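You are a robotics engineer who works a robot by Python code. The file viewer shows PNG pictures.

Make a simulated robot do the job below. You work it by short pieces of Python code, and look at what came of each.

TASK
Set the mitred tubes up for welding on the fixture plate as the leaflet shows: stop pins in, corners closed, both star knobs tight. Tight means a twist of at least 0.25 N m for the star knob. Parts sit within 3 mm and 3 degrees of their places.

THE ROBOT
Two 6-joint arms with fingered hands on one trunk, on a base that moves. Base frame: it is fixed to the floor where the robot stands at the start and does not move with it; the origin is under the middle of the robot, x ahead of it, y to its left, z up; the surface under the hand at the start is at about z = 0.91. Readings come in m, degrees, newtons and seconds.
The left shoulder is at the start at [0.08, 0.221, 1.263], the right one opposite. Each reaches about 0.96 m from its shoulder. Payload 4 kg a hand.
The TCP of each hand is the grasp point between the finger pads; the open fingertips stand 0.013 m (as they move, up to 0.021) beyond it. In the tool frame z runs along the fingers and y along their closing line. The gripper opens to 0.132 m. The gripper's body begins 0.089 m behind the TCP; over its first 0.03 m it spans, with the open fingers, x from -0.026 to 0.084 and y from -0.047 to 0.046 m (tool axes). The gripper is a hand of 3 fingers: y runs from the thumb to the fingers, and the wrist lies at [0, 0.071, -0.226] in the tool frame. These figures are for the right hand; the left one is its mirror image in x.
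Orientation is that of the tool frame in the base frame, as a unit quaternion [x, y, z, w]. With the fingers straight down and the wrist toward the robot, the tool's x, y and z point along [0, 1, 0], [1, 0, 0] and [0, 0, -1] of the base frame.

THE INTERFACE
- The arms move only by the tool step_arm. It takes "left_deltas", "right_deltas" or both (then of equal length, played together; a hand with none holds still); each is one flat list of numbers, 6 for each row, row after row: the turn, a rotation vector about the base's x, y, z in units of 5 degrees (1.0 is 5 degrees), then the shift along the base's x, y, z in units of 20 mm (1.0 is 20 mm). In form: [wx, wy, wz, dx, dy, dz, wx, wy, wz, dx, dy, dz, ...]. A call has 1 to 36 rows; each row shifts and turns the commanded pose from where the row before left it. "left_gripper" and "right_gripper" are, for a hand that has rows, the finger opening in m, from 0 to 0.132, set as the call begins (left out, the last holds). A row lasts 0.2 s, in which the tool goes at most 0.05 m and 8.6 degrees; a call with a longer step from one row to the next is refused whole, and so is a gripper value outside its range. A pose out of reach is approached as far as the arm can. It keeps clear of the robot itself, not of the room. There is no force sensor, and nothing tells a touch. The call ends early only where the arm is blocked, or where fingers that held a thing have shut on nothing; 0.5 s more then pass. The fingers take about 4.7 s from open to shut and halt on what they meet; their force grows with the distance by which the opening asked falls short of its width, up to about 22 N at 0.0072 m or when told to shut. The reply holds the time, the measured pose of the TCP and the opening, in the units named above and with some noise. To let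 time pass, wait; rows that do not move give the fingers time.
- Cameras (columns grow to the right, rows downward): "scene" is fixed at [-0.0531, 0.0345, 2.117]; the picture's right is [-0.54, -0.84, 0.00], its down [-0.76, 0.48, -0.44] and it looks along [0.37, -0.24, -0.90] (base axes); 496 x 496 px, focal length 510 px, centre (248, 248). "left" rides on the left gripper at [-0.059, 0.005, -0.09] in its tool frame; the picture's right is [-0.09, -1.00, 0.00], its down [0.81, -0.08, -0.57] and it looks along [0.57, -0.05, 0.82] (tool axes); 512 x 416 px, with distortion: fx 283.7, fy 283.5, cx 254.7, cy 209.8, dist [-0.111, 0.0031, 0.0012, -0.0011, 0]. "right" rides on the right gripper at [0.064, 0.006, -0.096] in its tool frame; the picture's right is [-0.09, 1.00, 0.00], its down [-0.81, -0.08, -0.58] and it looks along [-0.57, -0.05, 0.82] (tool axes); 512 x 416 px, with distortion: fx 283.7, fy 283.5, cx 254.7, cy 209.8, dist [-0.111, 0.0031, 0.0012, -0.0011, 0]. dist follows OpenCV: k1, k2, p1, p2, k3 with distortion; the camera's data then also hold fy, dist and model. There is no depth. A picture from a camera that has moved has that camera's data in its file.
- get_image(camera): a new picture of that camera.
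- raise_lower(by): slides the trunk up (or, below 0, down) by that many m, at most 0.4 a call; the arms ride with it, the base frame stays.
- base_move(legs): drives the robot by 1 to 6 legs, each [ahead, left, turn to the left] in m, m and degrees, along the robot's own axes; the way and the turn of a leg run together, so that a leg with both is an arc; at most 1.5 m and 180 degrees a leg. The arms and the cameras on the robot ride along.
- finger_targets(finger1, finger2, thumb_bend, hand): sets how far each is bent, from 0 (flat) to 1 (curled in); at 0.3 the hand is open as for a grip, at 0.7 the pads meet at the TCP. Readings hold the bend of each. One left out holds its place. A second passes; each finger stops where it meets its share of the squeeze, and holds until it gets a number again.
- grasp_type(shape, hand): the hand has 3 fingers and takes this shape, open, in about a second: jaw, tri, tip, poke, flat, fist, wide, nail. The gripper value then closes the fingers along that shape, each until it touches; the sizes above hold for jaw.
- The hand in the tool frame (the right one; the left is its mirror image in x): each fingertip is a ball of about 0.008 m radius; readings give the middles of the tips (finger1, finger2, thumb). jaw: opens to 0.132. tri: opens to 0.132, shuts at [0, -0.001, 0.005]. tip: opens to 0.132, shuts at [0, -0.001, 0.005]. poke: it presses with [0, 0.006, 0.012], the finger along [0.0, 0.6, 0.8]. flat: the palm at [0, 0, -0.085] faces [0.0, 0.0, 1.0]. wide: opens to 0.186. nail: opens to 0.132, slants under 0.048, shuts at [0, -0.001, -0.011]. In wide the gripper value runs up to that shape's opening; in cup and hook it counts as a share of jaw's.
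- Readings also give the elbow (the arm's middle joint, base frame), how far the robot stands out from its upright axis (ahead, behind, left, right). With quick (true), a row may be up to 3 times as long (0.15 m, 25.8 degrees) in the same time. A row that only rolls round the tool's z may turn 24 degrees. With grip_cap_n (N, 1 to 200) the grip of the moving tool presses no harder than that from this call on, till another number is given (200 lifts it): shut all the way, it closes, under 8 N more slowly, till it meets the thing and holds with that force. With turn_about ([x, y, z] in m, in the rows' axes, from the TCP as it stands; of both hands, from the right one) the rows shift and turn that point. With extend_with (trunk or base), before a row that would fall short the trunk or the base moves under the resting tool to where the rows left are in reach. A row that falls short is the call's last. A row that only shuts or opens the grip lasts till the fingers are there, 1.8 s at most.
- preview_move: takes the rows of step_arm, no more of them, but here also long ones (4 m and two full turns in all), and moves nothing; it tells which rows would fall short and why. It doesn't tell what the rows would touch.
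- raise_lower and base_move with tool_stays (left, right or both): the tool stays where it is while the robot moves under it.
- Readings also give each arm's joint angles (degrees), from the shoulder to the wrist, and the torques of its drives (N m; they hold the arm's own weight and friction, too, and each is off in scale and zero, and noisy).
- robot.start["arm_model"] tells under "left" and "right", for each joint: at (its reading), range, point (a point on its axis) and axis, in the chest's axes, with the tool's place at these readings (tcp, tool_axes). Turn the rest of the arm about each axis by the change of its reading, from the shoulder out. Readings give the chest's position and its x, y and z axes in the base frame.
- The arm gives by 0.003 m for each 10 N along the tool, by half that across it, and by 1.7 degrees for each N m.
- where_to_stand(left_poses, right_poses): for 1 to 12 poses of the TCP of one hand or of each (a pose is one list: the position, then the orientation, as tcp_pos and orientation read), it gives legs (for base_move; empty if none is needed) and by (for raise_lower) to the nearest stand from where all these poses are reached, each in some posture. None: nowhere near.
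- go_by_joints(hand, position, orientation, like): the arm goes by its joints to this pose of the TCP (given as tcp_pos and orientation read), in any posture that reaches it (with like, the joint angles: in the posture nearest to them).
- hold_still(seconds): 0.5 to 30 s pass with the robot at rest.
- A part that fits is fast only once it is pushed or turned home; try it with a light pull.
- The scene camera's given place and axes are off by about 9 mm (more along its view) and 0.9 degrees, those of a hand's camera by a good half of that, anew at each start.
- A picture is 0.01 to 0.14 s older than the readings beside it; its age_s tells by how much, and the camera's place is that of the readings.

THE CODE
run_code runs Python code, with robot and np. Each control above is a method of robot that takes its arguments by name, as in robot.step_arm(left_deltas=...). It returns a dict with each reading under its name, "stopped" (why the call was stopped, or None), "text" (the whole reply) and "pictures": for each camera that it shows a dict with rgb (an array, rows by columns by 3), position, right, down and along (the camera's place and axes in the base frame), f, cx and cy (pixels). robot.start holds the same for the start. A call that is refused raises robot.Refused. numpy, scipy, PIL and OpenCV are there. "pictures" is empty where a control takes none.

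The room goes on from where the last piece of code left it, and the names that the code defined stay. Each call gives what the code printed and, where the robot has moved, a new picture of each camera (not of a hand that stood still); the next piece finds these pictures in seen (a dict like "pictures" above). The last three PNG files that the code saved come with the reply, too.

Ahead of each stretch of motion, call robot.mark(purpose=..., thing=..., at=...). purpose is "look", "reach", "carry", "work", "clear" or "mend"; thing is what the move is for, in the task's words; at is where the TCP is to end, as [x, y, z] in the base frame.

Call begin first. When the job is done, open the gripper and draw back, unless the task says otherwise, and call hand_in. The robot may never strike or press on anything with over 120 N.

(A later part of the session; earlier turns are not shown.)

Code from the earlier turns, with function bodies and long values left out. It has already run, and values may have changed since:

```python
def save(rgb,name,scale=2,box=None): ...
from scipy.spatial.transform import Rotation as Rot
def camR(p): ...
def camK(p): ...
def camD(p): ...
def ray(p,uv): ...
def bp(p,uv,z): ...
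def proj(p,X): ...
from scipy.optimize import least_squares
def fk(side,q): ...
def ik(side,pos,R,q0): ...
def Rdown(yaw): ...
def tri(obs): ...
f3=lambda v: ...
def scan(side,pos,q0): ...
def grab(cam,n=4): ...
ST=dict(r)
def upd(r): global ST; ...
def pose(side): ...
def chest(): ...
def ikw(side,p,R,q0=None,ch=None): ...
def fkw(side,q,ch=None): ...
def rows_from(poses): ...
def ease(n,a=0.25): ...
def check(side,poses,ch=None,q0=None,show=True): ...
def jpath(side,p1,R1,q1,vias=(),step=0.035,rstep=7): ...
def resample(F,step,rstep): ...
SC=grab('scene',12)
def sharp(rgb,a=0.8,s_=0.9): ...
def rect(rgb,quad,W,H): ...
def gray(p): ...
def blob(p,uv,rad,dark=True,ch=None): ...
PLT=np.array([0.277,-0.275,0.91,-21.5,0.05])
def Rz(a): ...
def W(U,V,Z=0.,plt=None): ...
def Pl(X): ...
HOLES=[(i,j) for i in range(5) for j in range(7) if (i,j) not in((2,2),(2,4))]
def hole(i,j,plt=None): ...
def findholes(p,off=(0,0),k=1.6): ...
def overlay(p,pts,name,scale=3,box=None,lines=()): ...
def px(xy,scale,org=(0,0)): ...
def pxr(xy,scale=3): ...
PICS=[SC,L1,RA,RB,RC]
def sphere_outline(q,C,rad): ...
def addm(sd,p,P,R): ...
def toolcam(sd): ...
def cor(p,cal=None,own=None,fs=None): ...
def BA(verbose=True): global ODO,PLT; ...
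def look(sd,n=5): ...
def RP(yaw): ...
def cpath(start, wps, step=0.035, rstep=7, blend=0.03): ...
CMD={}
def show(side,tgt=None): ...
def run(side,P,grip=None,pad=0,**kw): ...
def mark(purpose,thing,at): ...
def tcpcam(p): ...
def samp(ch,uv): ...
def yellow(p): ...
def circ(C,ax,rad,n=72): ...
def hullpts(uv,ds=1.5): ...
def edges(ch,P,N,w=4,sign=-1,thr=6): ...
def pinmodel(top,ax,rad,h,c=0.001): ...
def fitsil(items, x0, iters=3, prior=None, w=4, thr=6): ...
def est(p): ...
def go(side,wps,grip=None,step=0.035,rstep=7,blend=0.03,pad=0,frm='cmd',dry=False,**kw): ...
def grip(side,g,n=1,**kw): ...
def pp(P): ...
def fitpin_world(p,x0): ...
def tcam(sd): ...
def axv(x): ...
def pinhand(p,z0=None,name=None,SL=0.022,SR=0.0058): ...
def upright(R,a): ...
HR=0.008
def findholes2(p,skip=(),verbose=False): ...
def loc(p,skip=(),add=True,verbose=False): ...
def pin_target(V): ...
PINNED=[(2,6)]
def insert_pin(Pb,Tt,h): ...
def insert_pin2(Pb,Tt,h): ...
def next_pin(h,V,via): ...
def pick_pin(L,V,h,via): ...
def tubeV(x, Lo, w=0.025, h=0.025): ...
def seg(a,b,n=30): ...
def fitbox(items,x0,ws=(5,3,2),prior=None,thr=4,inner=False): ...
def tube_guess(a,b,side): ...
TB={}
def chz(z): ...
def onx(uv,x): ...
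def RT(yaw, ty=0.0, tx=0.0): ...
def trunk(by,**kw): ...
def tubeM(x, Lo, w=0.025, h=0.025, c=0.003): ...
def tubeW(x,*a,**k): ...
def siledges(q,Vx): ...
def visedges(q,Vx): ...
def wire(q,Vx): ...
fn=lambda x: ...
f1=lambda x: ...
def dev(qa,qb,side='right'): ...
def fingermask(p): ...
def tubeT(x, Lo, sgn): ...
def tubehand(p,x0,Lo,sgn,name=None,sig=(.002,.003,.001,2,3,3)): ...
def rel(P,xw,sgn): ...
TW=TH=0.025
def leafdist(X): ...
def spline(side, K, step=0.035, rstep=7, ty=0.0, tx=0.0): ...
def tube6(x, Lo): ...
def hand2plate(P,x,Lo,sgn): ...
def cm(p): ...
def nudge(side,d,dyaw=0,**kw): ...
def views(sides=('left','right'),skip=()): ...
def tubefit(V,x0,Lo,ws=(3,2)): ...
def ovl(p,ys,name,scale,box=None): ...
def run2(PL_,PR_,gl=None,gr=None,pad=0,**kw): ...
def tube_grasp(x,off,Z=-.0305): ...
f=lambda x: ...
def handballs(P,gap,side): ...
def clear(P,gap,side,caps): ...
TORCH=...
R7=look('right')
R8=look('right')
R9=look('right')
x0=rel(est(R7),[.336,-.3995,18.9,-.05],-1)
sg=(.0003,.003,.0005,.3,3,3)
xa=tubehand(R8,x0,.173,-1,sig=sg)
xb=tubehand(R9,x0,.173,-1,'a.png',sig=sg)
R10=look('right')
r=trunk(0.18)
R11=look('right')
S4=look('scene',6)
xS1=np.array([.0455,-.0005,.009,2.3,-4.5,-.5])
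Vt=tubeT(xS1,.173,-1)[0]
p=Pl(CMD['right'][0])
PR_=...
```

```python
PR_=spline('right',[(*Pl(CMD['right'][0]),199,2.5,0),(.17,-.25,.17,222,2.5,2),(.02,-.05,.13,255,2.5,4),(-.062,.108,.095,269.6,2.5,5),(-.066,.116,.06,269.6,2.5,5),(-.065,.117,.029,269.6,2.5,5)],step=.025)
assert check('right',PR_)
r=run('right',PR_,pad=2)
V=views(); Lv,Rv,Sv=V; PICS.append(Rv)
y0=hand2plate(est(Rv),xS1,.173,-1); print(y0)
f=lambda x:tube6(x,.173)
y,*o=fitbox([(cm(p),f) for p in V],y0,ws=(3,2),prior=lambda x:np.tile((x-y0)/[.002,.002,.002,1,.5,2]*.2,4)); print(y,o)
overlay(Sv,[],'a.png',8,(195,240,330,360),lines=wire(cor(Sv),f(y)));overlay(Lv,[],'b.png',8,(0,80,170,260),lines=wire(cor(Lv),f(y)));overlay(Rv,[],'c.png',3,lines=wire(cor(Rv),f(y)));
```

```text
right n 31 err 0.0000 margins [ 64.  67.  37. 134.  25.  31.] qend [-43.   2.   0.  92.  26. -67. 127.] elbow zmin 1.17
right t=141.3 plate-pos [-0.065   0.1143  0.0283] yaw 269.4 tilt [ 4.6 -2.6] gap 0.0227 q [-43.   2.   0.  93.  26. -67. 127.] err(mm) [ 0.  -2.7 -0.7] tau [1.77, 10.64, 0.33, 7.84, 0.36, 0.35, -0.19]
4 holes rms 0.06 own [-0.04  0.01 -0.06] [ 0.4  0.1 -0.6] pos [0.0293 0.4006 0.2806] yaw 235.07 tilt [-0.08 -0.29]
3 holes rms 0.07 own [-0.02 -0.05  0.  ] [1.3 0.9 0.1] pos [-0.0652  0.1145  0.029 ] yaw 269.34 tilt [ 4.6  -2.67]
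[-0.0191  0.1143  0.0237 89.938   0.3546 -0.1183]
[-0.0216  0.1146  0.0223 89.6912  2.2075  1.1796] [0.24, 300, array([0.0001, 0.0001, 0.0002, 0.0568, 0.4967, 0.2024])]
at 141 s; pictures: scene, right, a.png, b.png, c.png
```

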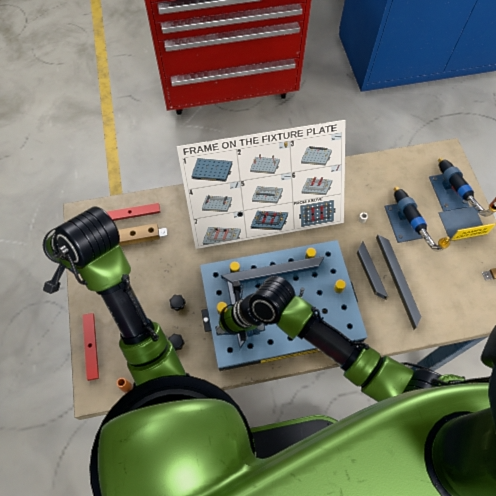

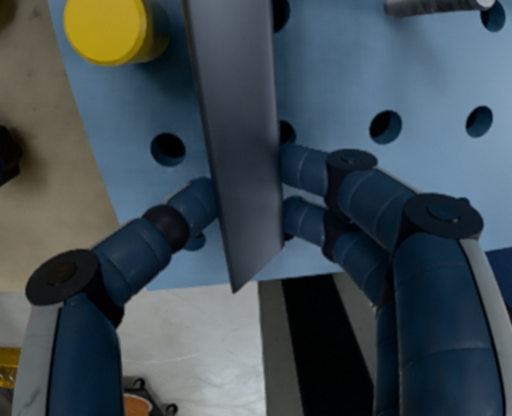

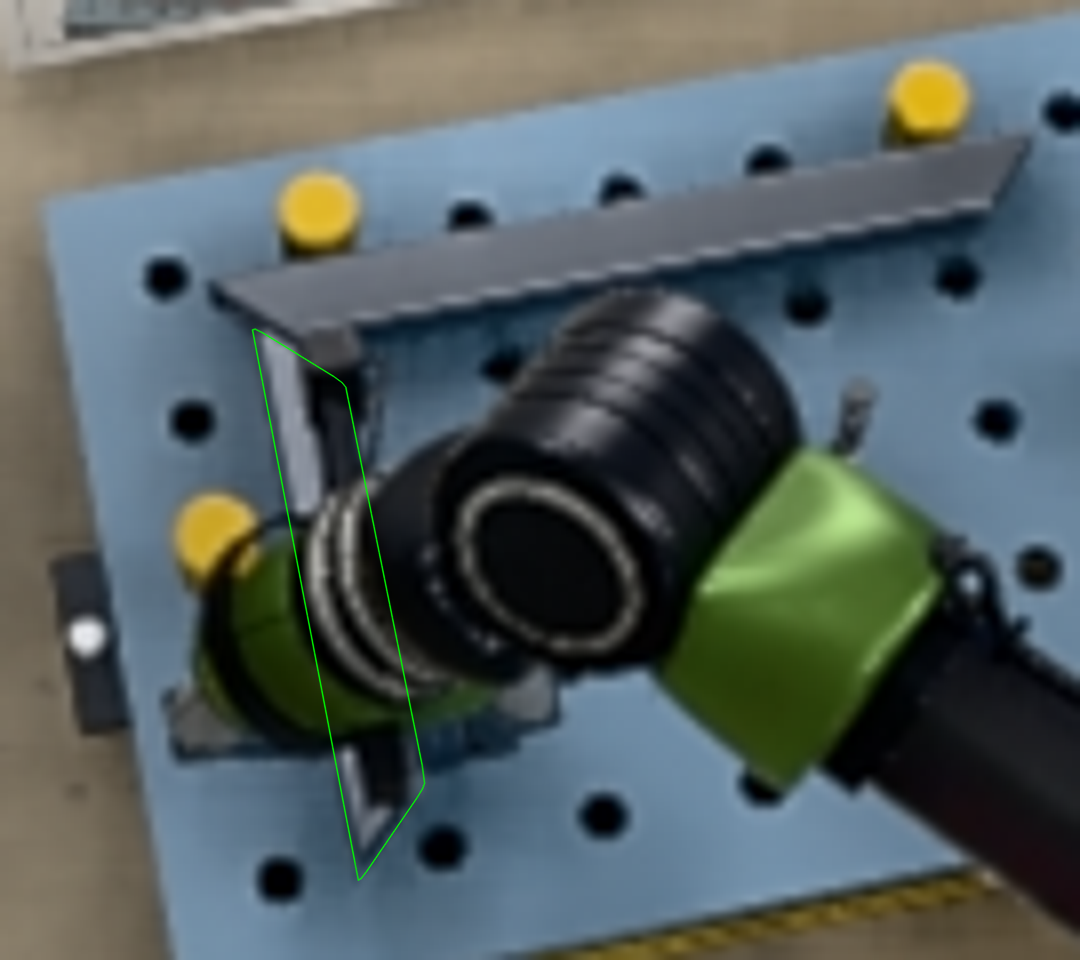

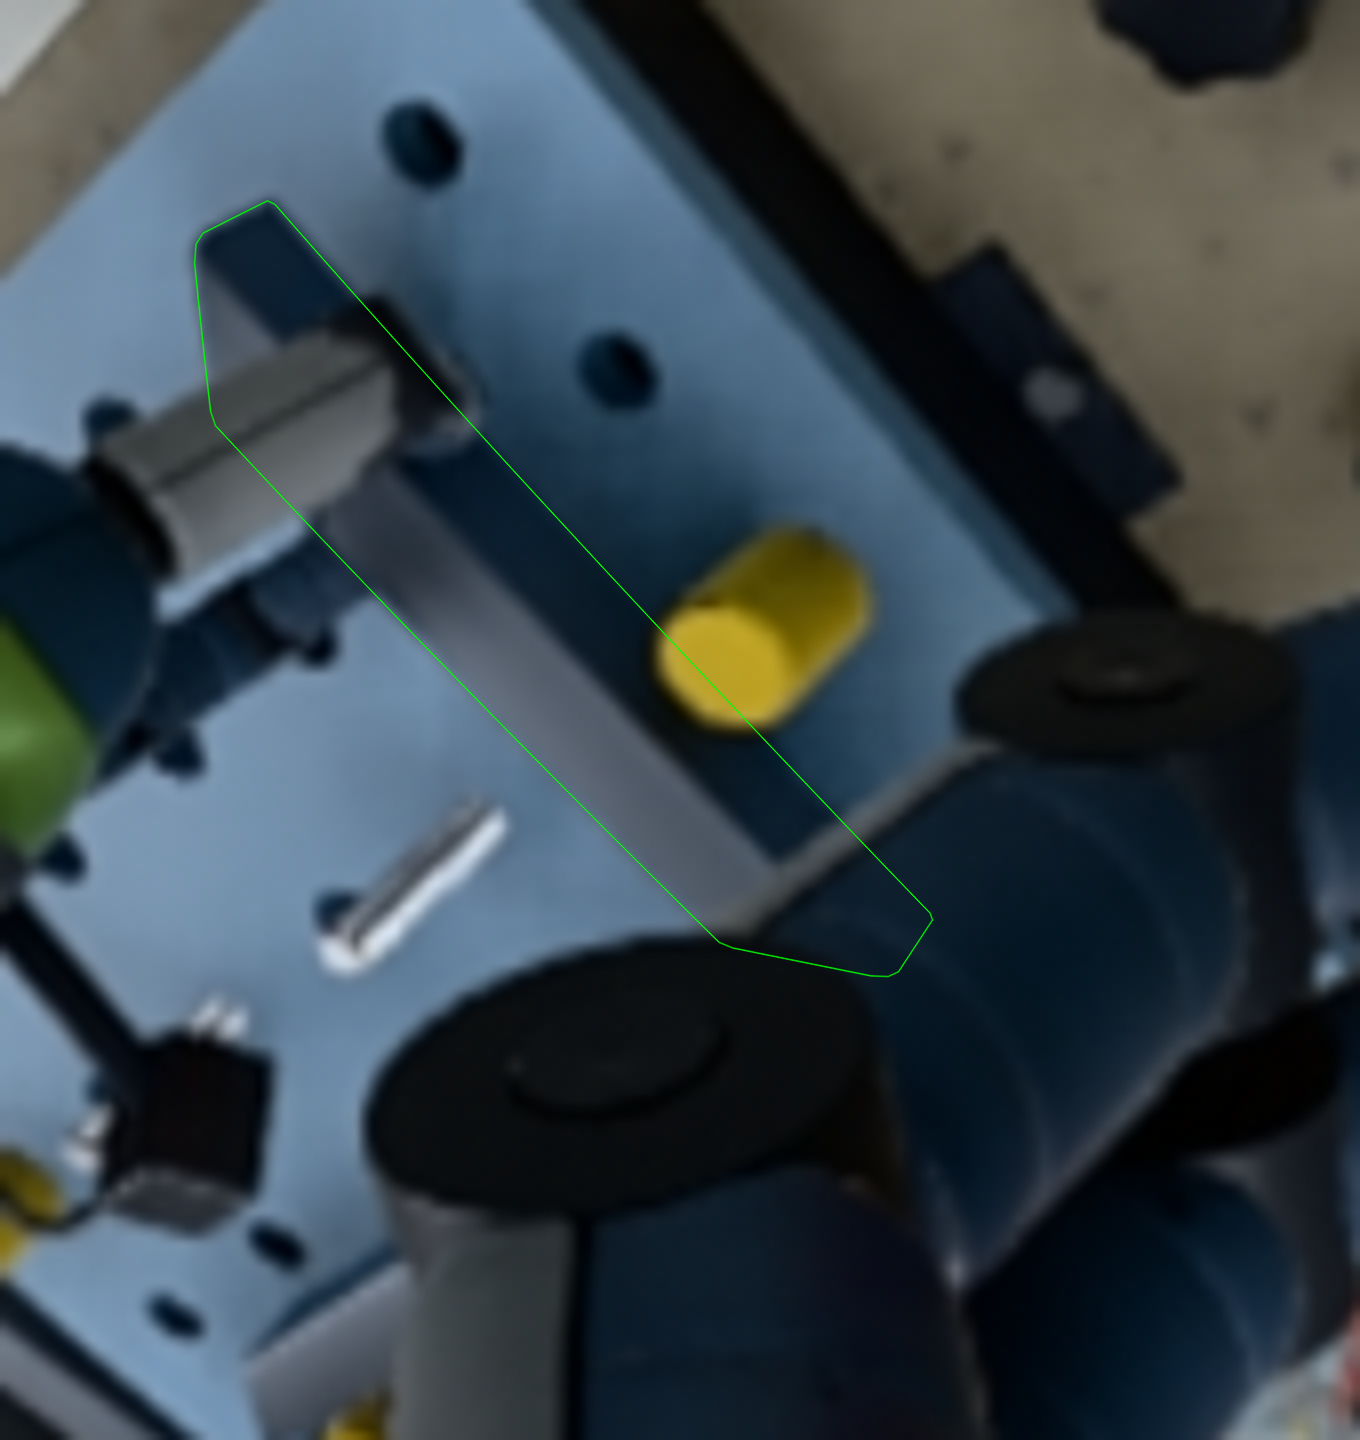

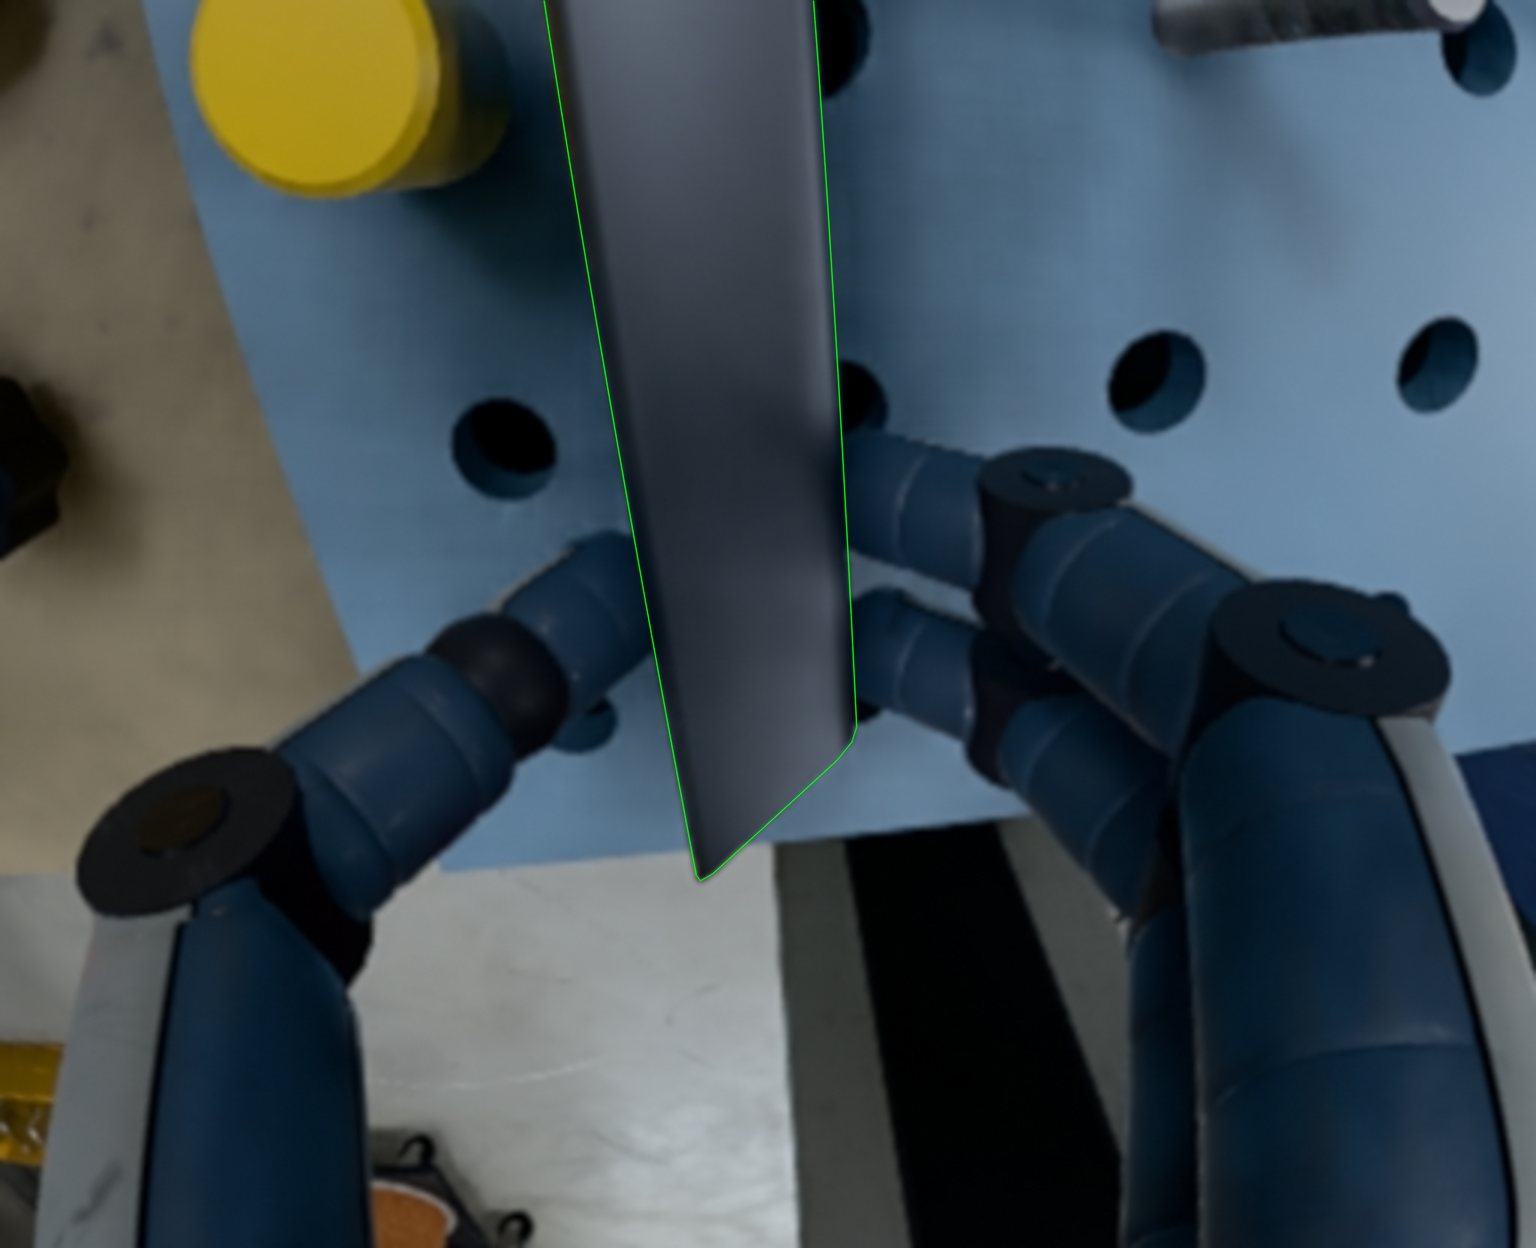

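```python
X,R=CMD['right']; R2_=Rz(0.3)@R@Rot.from_rotvec(np.radians([0,.7,0])).as_matrix()
D=lambda *d:Rz(PLT[3])@np.array(d,float)
go('right',[(X+D(.011,.0095,-.0085),R2_),(X+D(.0195,.0102,-.0102),R2_)],step=.004,blend=.003,pad=1)
V=views(); Lv,Rv,Sv=V; PICS.append(Rv)
y0=y+[.0195,.0102,-.0098,.3,-2,-1.1]
y,*o=fitbox([(cm(p),f) for p in V[:2]],y0,ws=(3,2),prior=lambda x:np.tile((x-y0)/[.002,.002,.002,1,.5,2]*.2,4)); print(y,o)
FAR=[.075,0,0,.274]; LEFT=[0,.125,90,.174]; RIGHT=[0,-.125,-90,.174]; NEAR=[-.075,0,180,.274]
ovl(Sv,[FAR,LEFT],'a.png',12,(205,250,295,350)); ovl(Rv,[LEFT],'c.png',3); save(Sv['rgb'],'b.png',16,(205,250,265,310))
```

```text
right n 7 err 0.0000 margins [ 64.  68.  54. 138.  48.  45.] qend [-42.   5.   0.  87.  26. -64. 124.] elbow zmin 1.18
right t=143.1 plate-pos [-0.047   0.1253  0.0201] yaw 269.6 tilt [ 5.5 -2.6] gap 0.0227 q [-42.   5.   0.  88.  26. -65. 125.] err(mm) [-1.5 -1.9  1.3] tau [1.26, 12.15, 0.41, 8.04, 0.43, 0.62, -0.26]
3 holes rms 0.05 own [-0.05 -0.   -0.04] [ 0.5  0.2 -0.4] pos [0.0294 0.4004 0.2806] yaw 235.04 tilt [-0.07 -0.29]
1 holes rms 0.01 own [-0.02  0.03 -0.  ] [ 1.8  0.9 -0.3] pos [-0.0461  0.125   0.0199] yaw 269.71 tilt [ 5.47 -2.51]
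[-0.0029  0.1252  0.0121 89.9969  3.7155  1.8719] [0.24, 205, array([0.0002, 0.0001, 0.0002, 0.051 , 0.5714, 0.2708])]
at 143 s; pictures: scene, right, a.png, c.png, b.png
```

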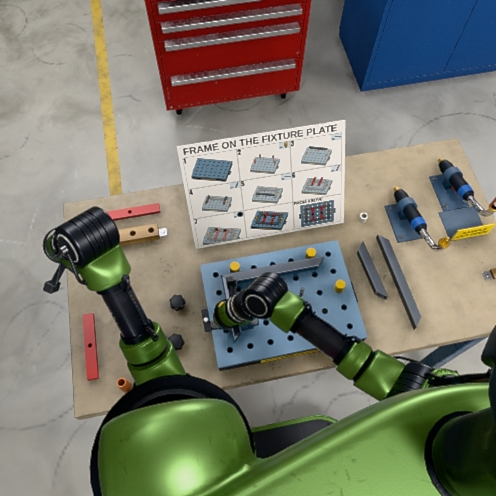

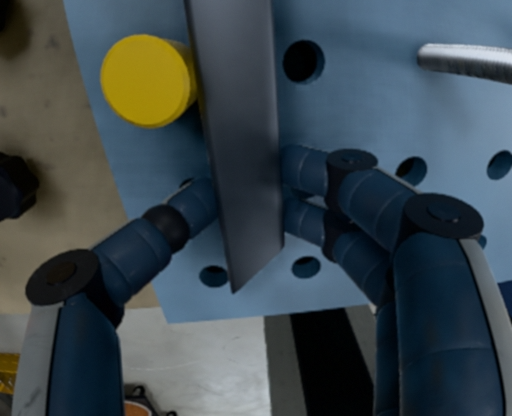

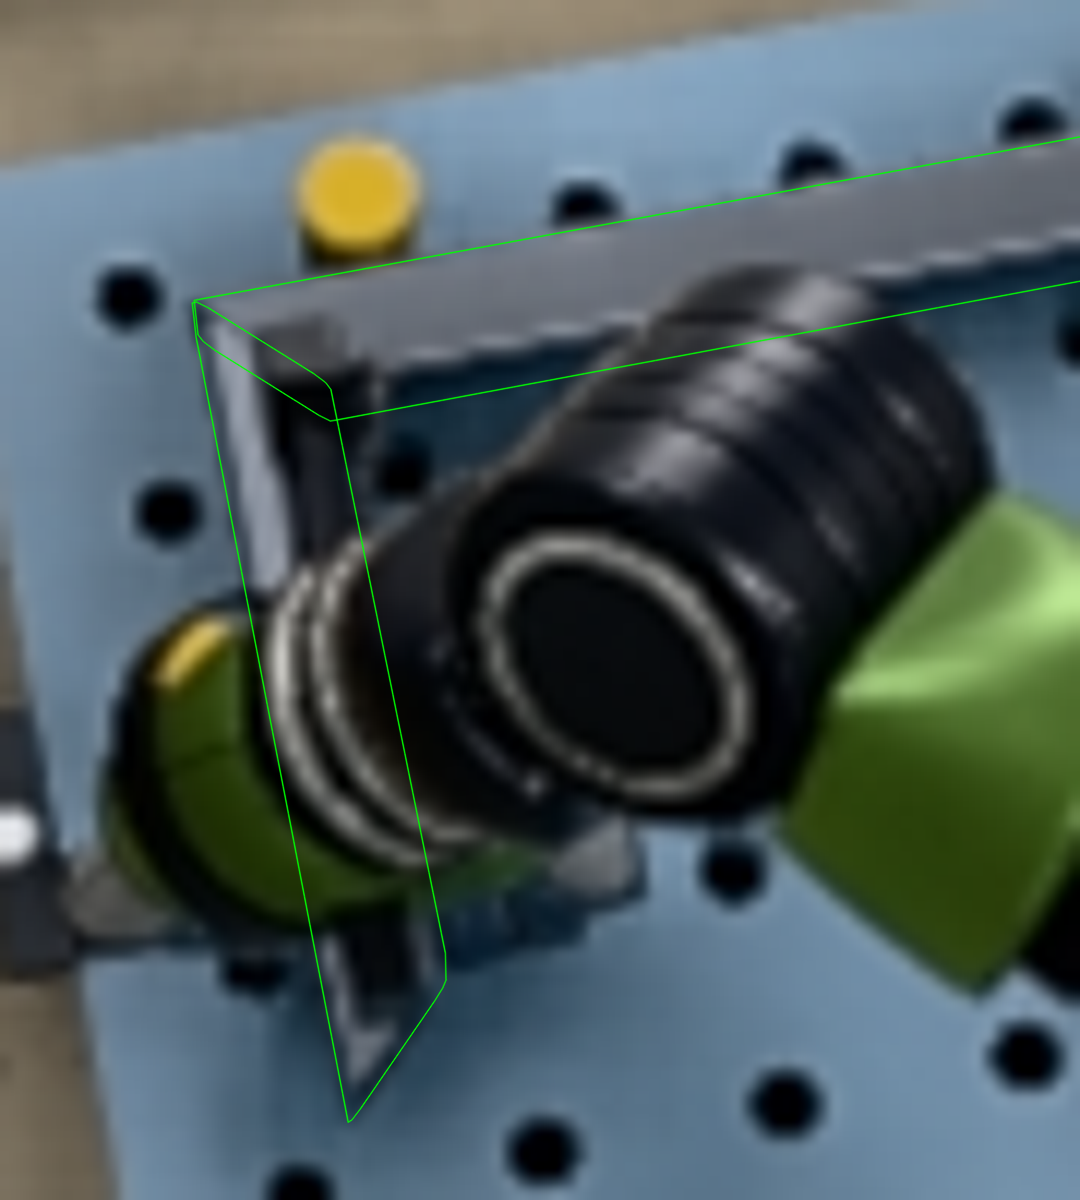

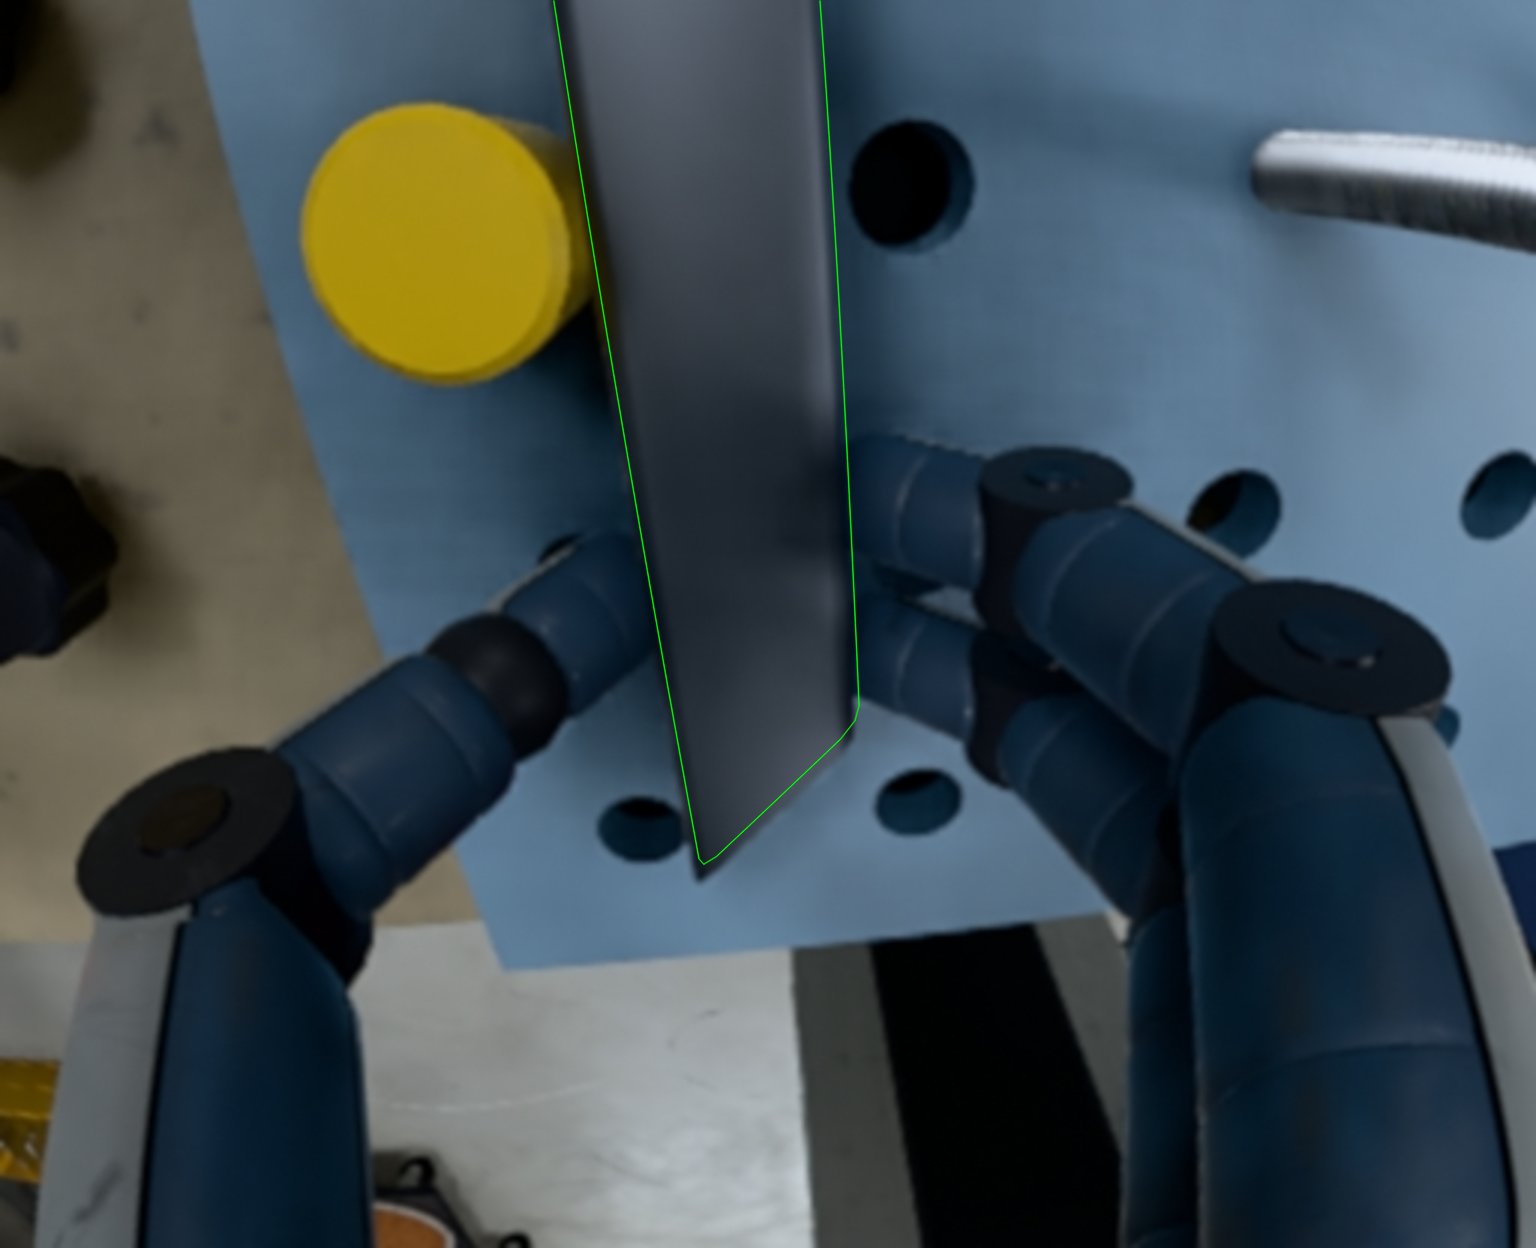

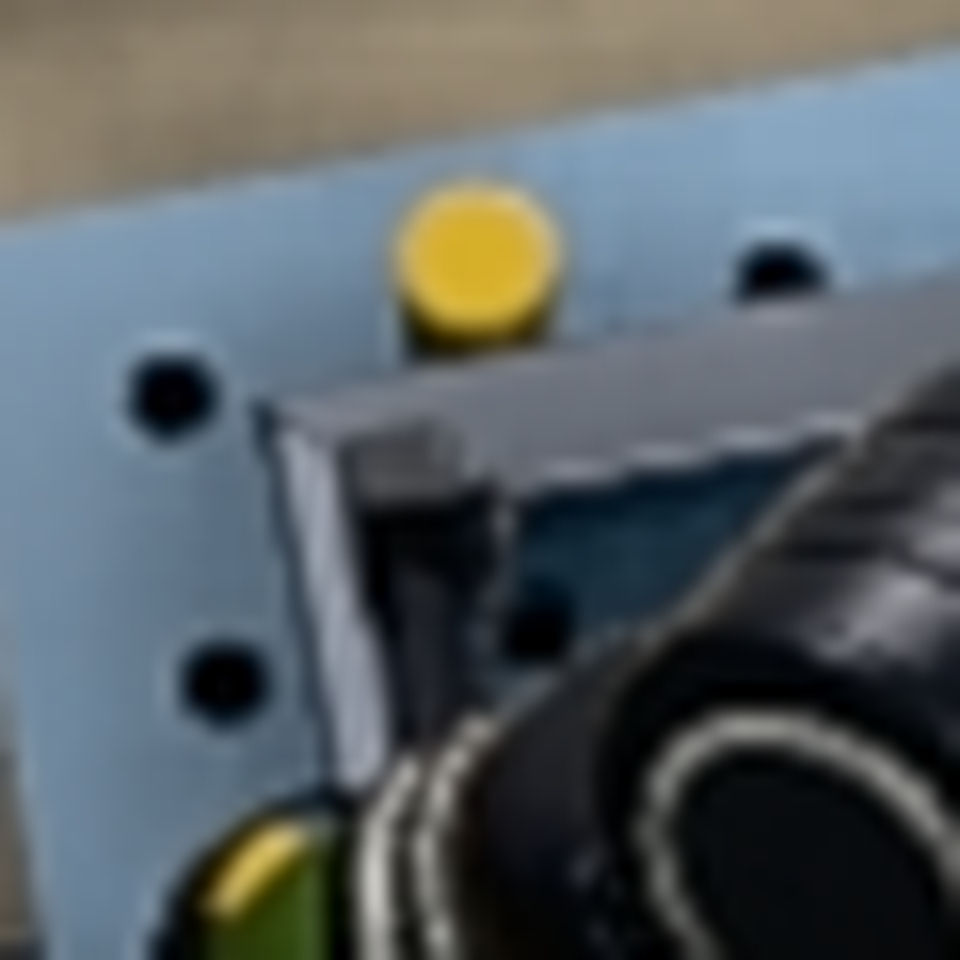

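```python
nudge('right',[(.001,0,-.0017)],step=.002,pad=1)
Rv=look('right'); loc(Rv,skip=PINNED,add=False); tubefit([Rv],LEFT[:3],.174)
X,R=CMD['right']; mark('clear','short tube',X+[0,0,.08])
grip('right',0.042)
def manual_holes(p,d,scale=3):
    X=np.array([hole(*h) for h in d]); uv=px(list(d.values()),scale)
    r=least_squares(lambda o:np.r_[(proj(cor(p,own=o),X)-uv).ravel()/0.3,o/np.r_[[np.radians(.1)]*3,[.001]*3]],np.zeros(6),x_scale='jac'); p['own']=r.x; print(pp(est(p)))
def findholes2(p,skip=(),verbose=False):
    q=cor(p); c=np.asarray(p['rgb'],float); g=c[...,2]; out={}; rs=[]; fm=fingermask(p).astype(float) if 'tips' in p else 0*g
    for h in HOLES:
        if h in skip: continue
        X=hole(*h); uv=proj(q,circ(X,np.array([0,0,1.]),HR))
        if uv.min()<3 or uv[:,0].max()>g.shape[1]-4 or uv[:,1].max()>g.shape[0]-4: continue
        P,N,_=hullpts(uv,1.0); x=np.zeros(3); good=True
        if samp(fm,P).mean()>0.3: continue
        for w in (7,4,3):
            Pc=P+x[:2]; bg=np.median(samp(g,Pc+4*N))
            E,ok=edges(np.maximum(g,0.4*bg),Pc,N,w,sign=1,thr=0.05*bg)
            if ok.mean()<0.7: good=False;break
            r=least_squares(lambda x:((P+x[:2]+x[2]*N-E)*N).sum(1)[ok],x,loss='cauchy',f_scale=0.15*w); x=r.x
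        if good and np.percentile(np.abs(r.fun),85)<0.45 and -0.5<x[2]<1.0 and bg>45 and np.percentile(samp(g,P+x[:2]+3*N),10)>0.55*bg:
            out[h]=proj(q,X)+x[:2]; rs.append(x)
    if verbose: print(np.array(rs).round(2))
    return out
def tubefit(V,x0,Lo,ws=(3,2)):
    f=lambda x:tubeW([*x[:3],0],Lo,TW,TH)
    y,*o=fitbox([(cm(p),f) for p in V],x0[:3],ws=ws); print('tube',y,o); return y
V=views(); Lv,Rv,Sv=V; tubefit([Rv],LEFT,.174,(5,3,2)); ovl(Rv,[LEFT],'c.png',3)
```

```text
right n 1 err 0.0000 margins [ 65.  71.  60. 138.  51.  48.] qend [-42.   5.   0.  87.  26. -64. 124.] elbow zmin 1.18
right t=143.7 plate-pos [-0.0445  0.1249  0.0185] yaw 269.6 tilt [ 5.5 -2.6] gap 0.0224 q [-42.   5.   0.  88.  26. -65. 124.] err(mm) [ 0.  -2.3  1.4] tau [1.4, 11.96, 0.37, 7.82, 0.47, 0.56, -0.22]
1 holes rms 0.01 own [ 0.    0.02 -0.01] [ 1.1 -0.2 -0.1] pos [-0.0442  0.1248  0.0188] yaw 269.73 tilt [ 5.56 -2.59]
tube [ 0.0404  0.1257 90.0642  0.2556] [0.24, 121, array([0.0016, 0.    , 0.04  , 0.0033])]
right t=145.0 plate-pos [-0.0441  0.1244  0.0167] yaw 269.8 tilt [ 5.8 -2.5] gap 0.0427 q [-42.   5.   0.  88.  26. -65. 124.] err(mm) [ 0.4 -2.8 -0.4] tau [1.31, 9.77, 0.26, 6.79, 0.31, 0.15, -0.07]
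[[0.0123, 0.0282, 0.005], [-0.0121, 0.0291, 0.0048], [0.0002, -0.0295, 0.004]]
3 holes rms 0.05 own [-0.04 -0.   -0.04] [ 0.5  0.1 -0.5] pos [0.0292 0.4006 0.2807] yaw 235.05 tilt [-0.06 -0.29]
3 holes rms 0.07 own [-0.01 -0.01 -0.03] [ 1.4  0.8 -0.1] pos [-0.0443  0.1247  0.0176] yaw 269.69 tilt [ 5.64 -2.64]
tube [ 0.0002  0.1253 90.0971] [0.2, 144, array([0.0001, 0.    , 0.05  ])]
at 145 s; pictures: scene, right, c.png
```

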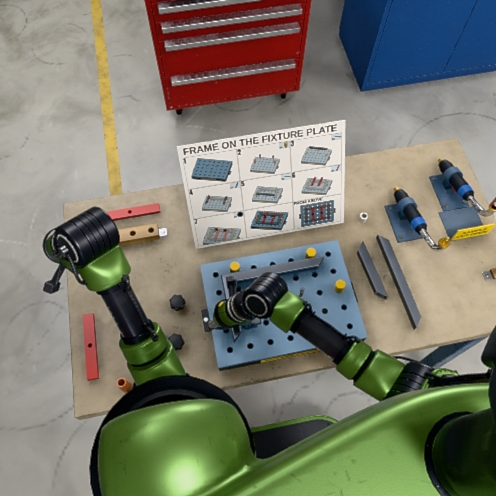

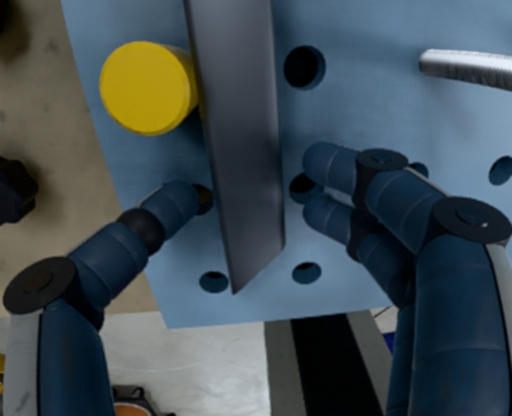

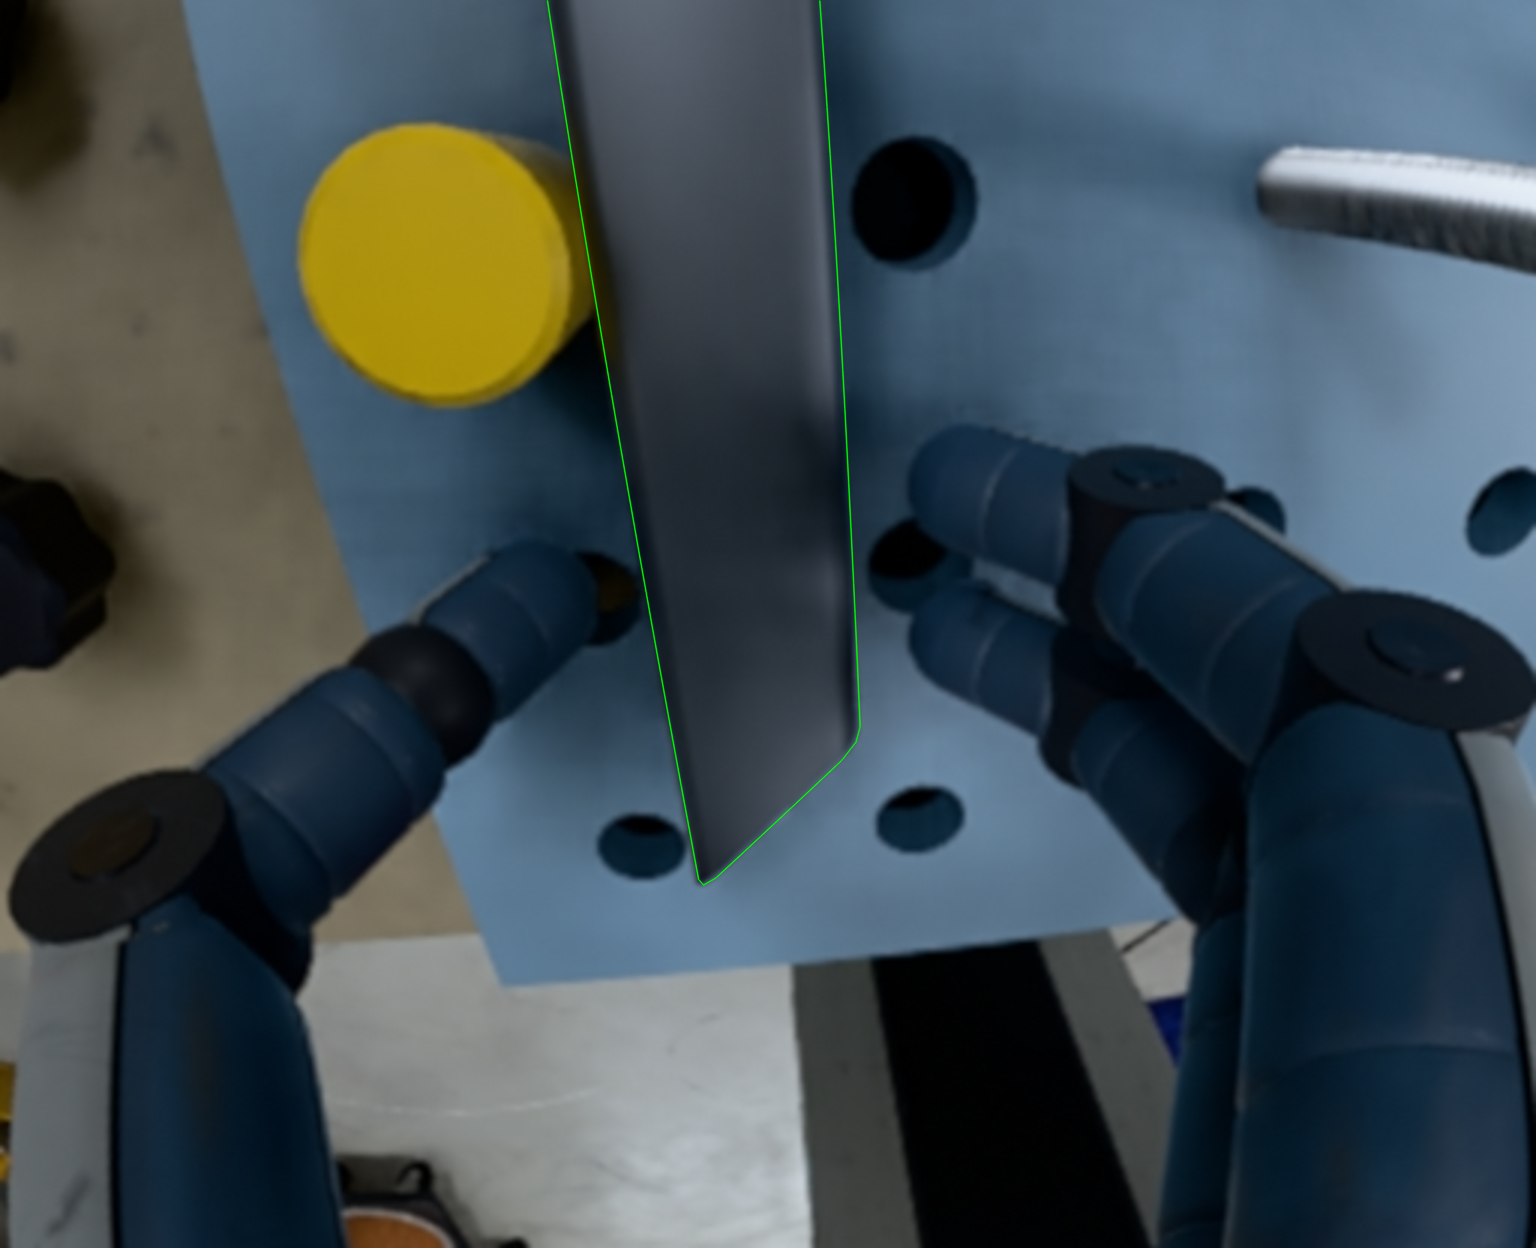

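```python
PICS.append(Rv)
T=tcam('right'); print('thumb joint',onx((143,227),0),'finger joint',onx((381,159),.021),onx((473,216),.023))
FIX={'pin%d%d'%h:(hole(*h),hole(*h)+[0,0,.028],.0135) for h in PINNED}
FIX.update({'studL':(hole(2,2),hole(2,2)+[0,0,.049],.0045),'studR':(hole(2,4),hole(2,4)+[0,0,.049],.0045)})
def pathclear(P,gap,side,caps):
    o={}
    for p in P:
        for k,v in clear(p,gap,side,caps).items(): o[k]=min(o.get(k,9),v)
    print({k:v for k,v in o.items() if v<.03},'leaf %.3f'%min(leafdist(handballs(p,gap,side)[0]) for p in P))
def jdense(side,Pa,qa,Pb,qb,vias=()):
    from scipy.interpolate import PchipInterpolator
    K=np.array([qa,*vias,qb],float); d=np.r_[0,np.cumsum(np.linalg.norm(np.diff(K,axis=0),axis=1))]; I=PchipInterpolator(d/d[-1],K)
    return [fkw(side,I(t))[:2] for t in np.linspace(0,1,101)]
def ldense(Pa,Pb,n=20):
    v=Rot.from_matrix(Pb[1]@Pa[1].T).as_rotvec(); return [(Pa[0]+t*(Pb[0]-Pa[0]),Rot.from_rotvec(v*t).as_matrix()@Pa[1]) for t in np.linspace(0,1,n)]
def smooth(P,it=2):
    for _ in range(it):
        X=np.array([p for p,_ in P]); X[1:-1]=.25*X[:-2]+.5*X[1:-1]+.25*X[2:]; P=[(x,R) for x,(_,R) in zip(X,P)]
    return P
CMD['right']=(est(Rv)[0],CMD['right'][1])
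Xs2=tube_grasp(TB['S2'],-.031,-.031); Rs2=RT(95.6,2.); print(Pl(Xs2))
A=(CMD['right'][0]+[0,0,.075],CMD['right'][1]); B=(Xs2+[0,0,.12],Rs2); C=(Xs2+[0,0,.04],Rs2)
qa,_=ikw('right',*A); qb,e=ikw('right',*B,[0,10,0,90,-35,-85,-110]); print(qa,qb,e)
PR_=smooth(resample(ldense(CMD['right'],A)+jdense('right',A,qa,B,qb)[1:]+ldense(B,C)[1:],.03,7.6)); check('right',PR_)
print(np.array([Pl(p) for p,_ in PR_])[::4]); pathclear(PR_+[(Xs2,Rs2)],.04,'right',{**FIX,**TORCH})
print('place',clear((W(-.031,-.125,.019),RT(90,2)),.038,'right',FIX)); print('hover',clear((W(-.05,-.117,.028),RT(90,2)),.022,'right',FIX))
print(robot.preview_move(right_deltas=rows_from(PR_)[:216])['text'])
```

```text
thumb joint [ 0.     -0.0391 -0.0117] finger joint [ 0.021   0.0411 -0.0147] [ 0.023   0.0486 -0.0473]
[ 0.0154 -0.2598 -0.031 ]
[-41.9984   5.6209   0.      99.0257  24.6634 -75.6719 129.6912] [  -2.5145    1.347     0.      103.5187  -38.529   -99.5998 -102.0279] 4.996003610813204e-16
right n 38 err 0.0000 margins [ 65.  67.  44. 126.  16.  44.] qend [ -3.   1.   0.  91. -38. -89. -94.] elbow zmin 1.18
[[-0.0443  0.1247  0.0176]
 [-0.0436  0.1242  0.0648]
 [ 0.008   0.0863  0.096 ]
 [ 0.0838  0.0272  0.1151]
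 [ 0.1322 -0.0189  0.1351]
 [ 0.1494 -0.0591  0.138 ]
 [ 0.1349 -0.1081  0.1202]
 [ 0.0891 -0.1758  0.0965]
 [ 0.0261 -0.2484  0.083 ]
 [ 0.0154 -0.2598  0.0271]]
{'pin20': 0.0225, 'studL': 0.0298} leaf 0.142
place {'pin26': 0.0095, 'pin05': 0.0961, 'pin01': 0.1898, 'pin20': 0.204, 'studL': 0.1116, 'studR': 0.0186}
hover {'pin26': 0.0271, 'pin05': 0.1155, 'pin01': 0.1991, 'pin20': 0.2037, 'studL': 0.1131, 'studR': 0.0316}
every row is in reach
right fingertips at the last pose, as now bent (base frame): [[0.181, -0.487, 0.934], [0.204, -0.492, 0.934], [0.177, -0.546, 0.933]]
at 145 s; pictures: scene
```

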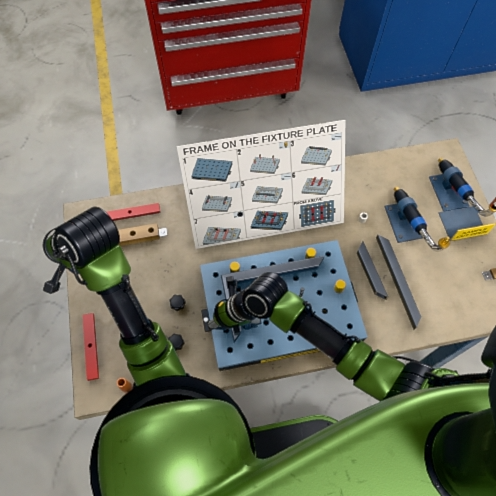

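```python
PR_=smooth(resample(ldense(CMD['right'],A)+jdense('right',A,qa,B,qb)[1:]+ldense(B,C)[1:],.04,7.75)); assert check('right',PR_)
mark('reach','short tube',Xs2)
r=run('right',PR_,grip=0.038,pad=2)
V=views(); Lv,Rv,Sv=V; print(pp(est(Rv)))
fb=lambda x:tubeW([*x[:3],-.05],.174,TW,TH)
xs,*o=fitbox([(cm(Rv),fb)],TB['S2'][:3],ws=(8,5,3,2)); print(xs,o)
overlay(Rv,[],'a.png',3,lines=wire(cor(Rv),fb(xs))); save(Sv['rgb'],'b.png',10,(205,245,325,350))
```

```text
right n 35 err 0.0000 margins [ 65.  67.  44. 126.  16.  44.] qend [ -3.   1.   0.  91. -38. -89. -94.] elbow zmin 1.18
right t=152.8 plate-pos [ 0.0148 -0.2592  0.0081] yaw 95.7 tilt [-0.2  1.8] gap 0.0371 q [ -2.   0.   0.  91. -38. -89. -94.] err(mm) [-0.6  0.5 -0.9] tau [1.3, 7.51, 0.28, 6.42, -0.42, -0.21, -0.06]
8 holes rms 0.05 own [-0.02  0.03 -0.03] [ 0.6  0.1 -0.1] pos [0.0294 0.3999 0.2809] yaw 235.02 tilt [-0.07 -0.27]
no holes
pos [ 0.0162 -0.2584  0.0078] yaw 95.61 tilt [-0.07  1.92]
[  0.0509  -0.2575 -85.3871] [0.47, 169, array([0.0001, 0.0001, 0.0485])]
at 153 s; pictures: scene, right, a.png, b.png
```

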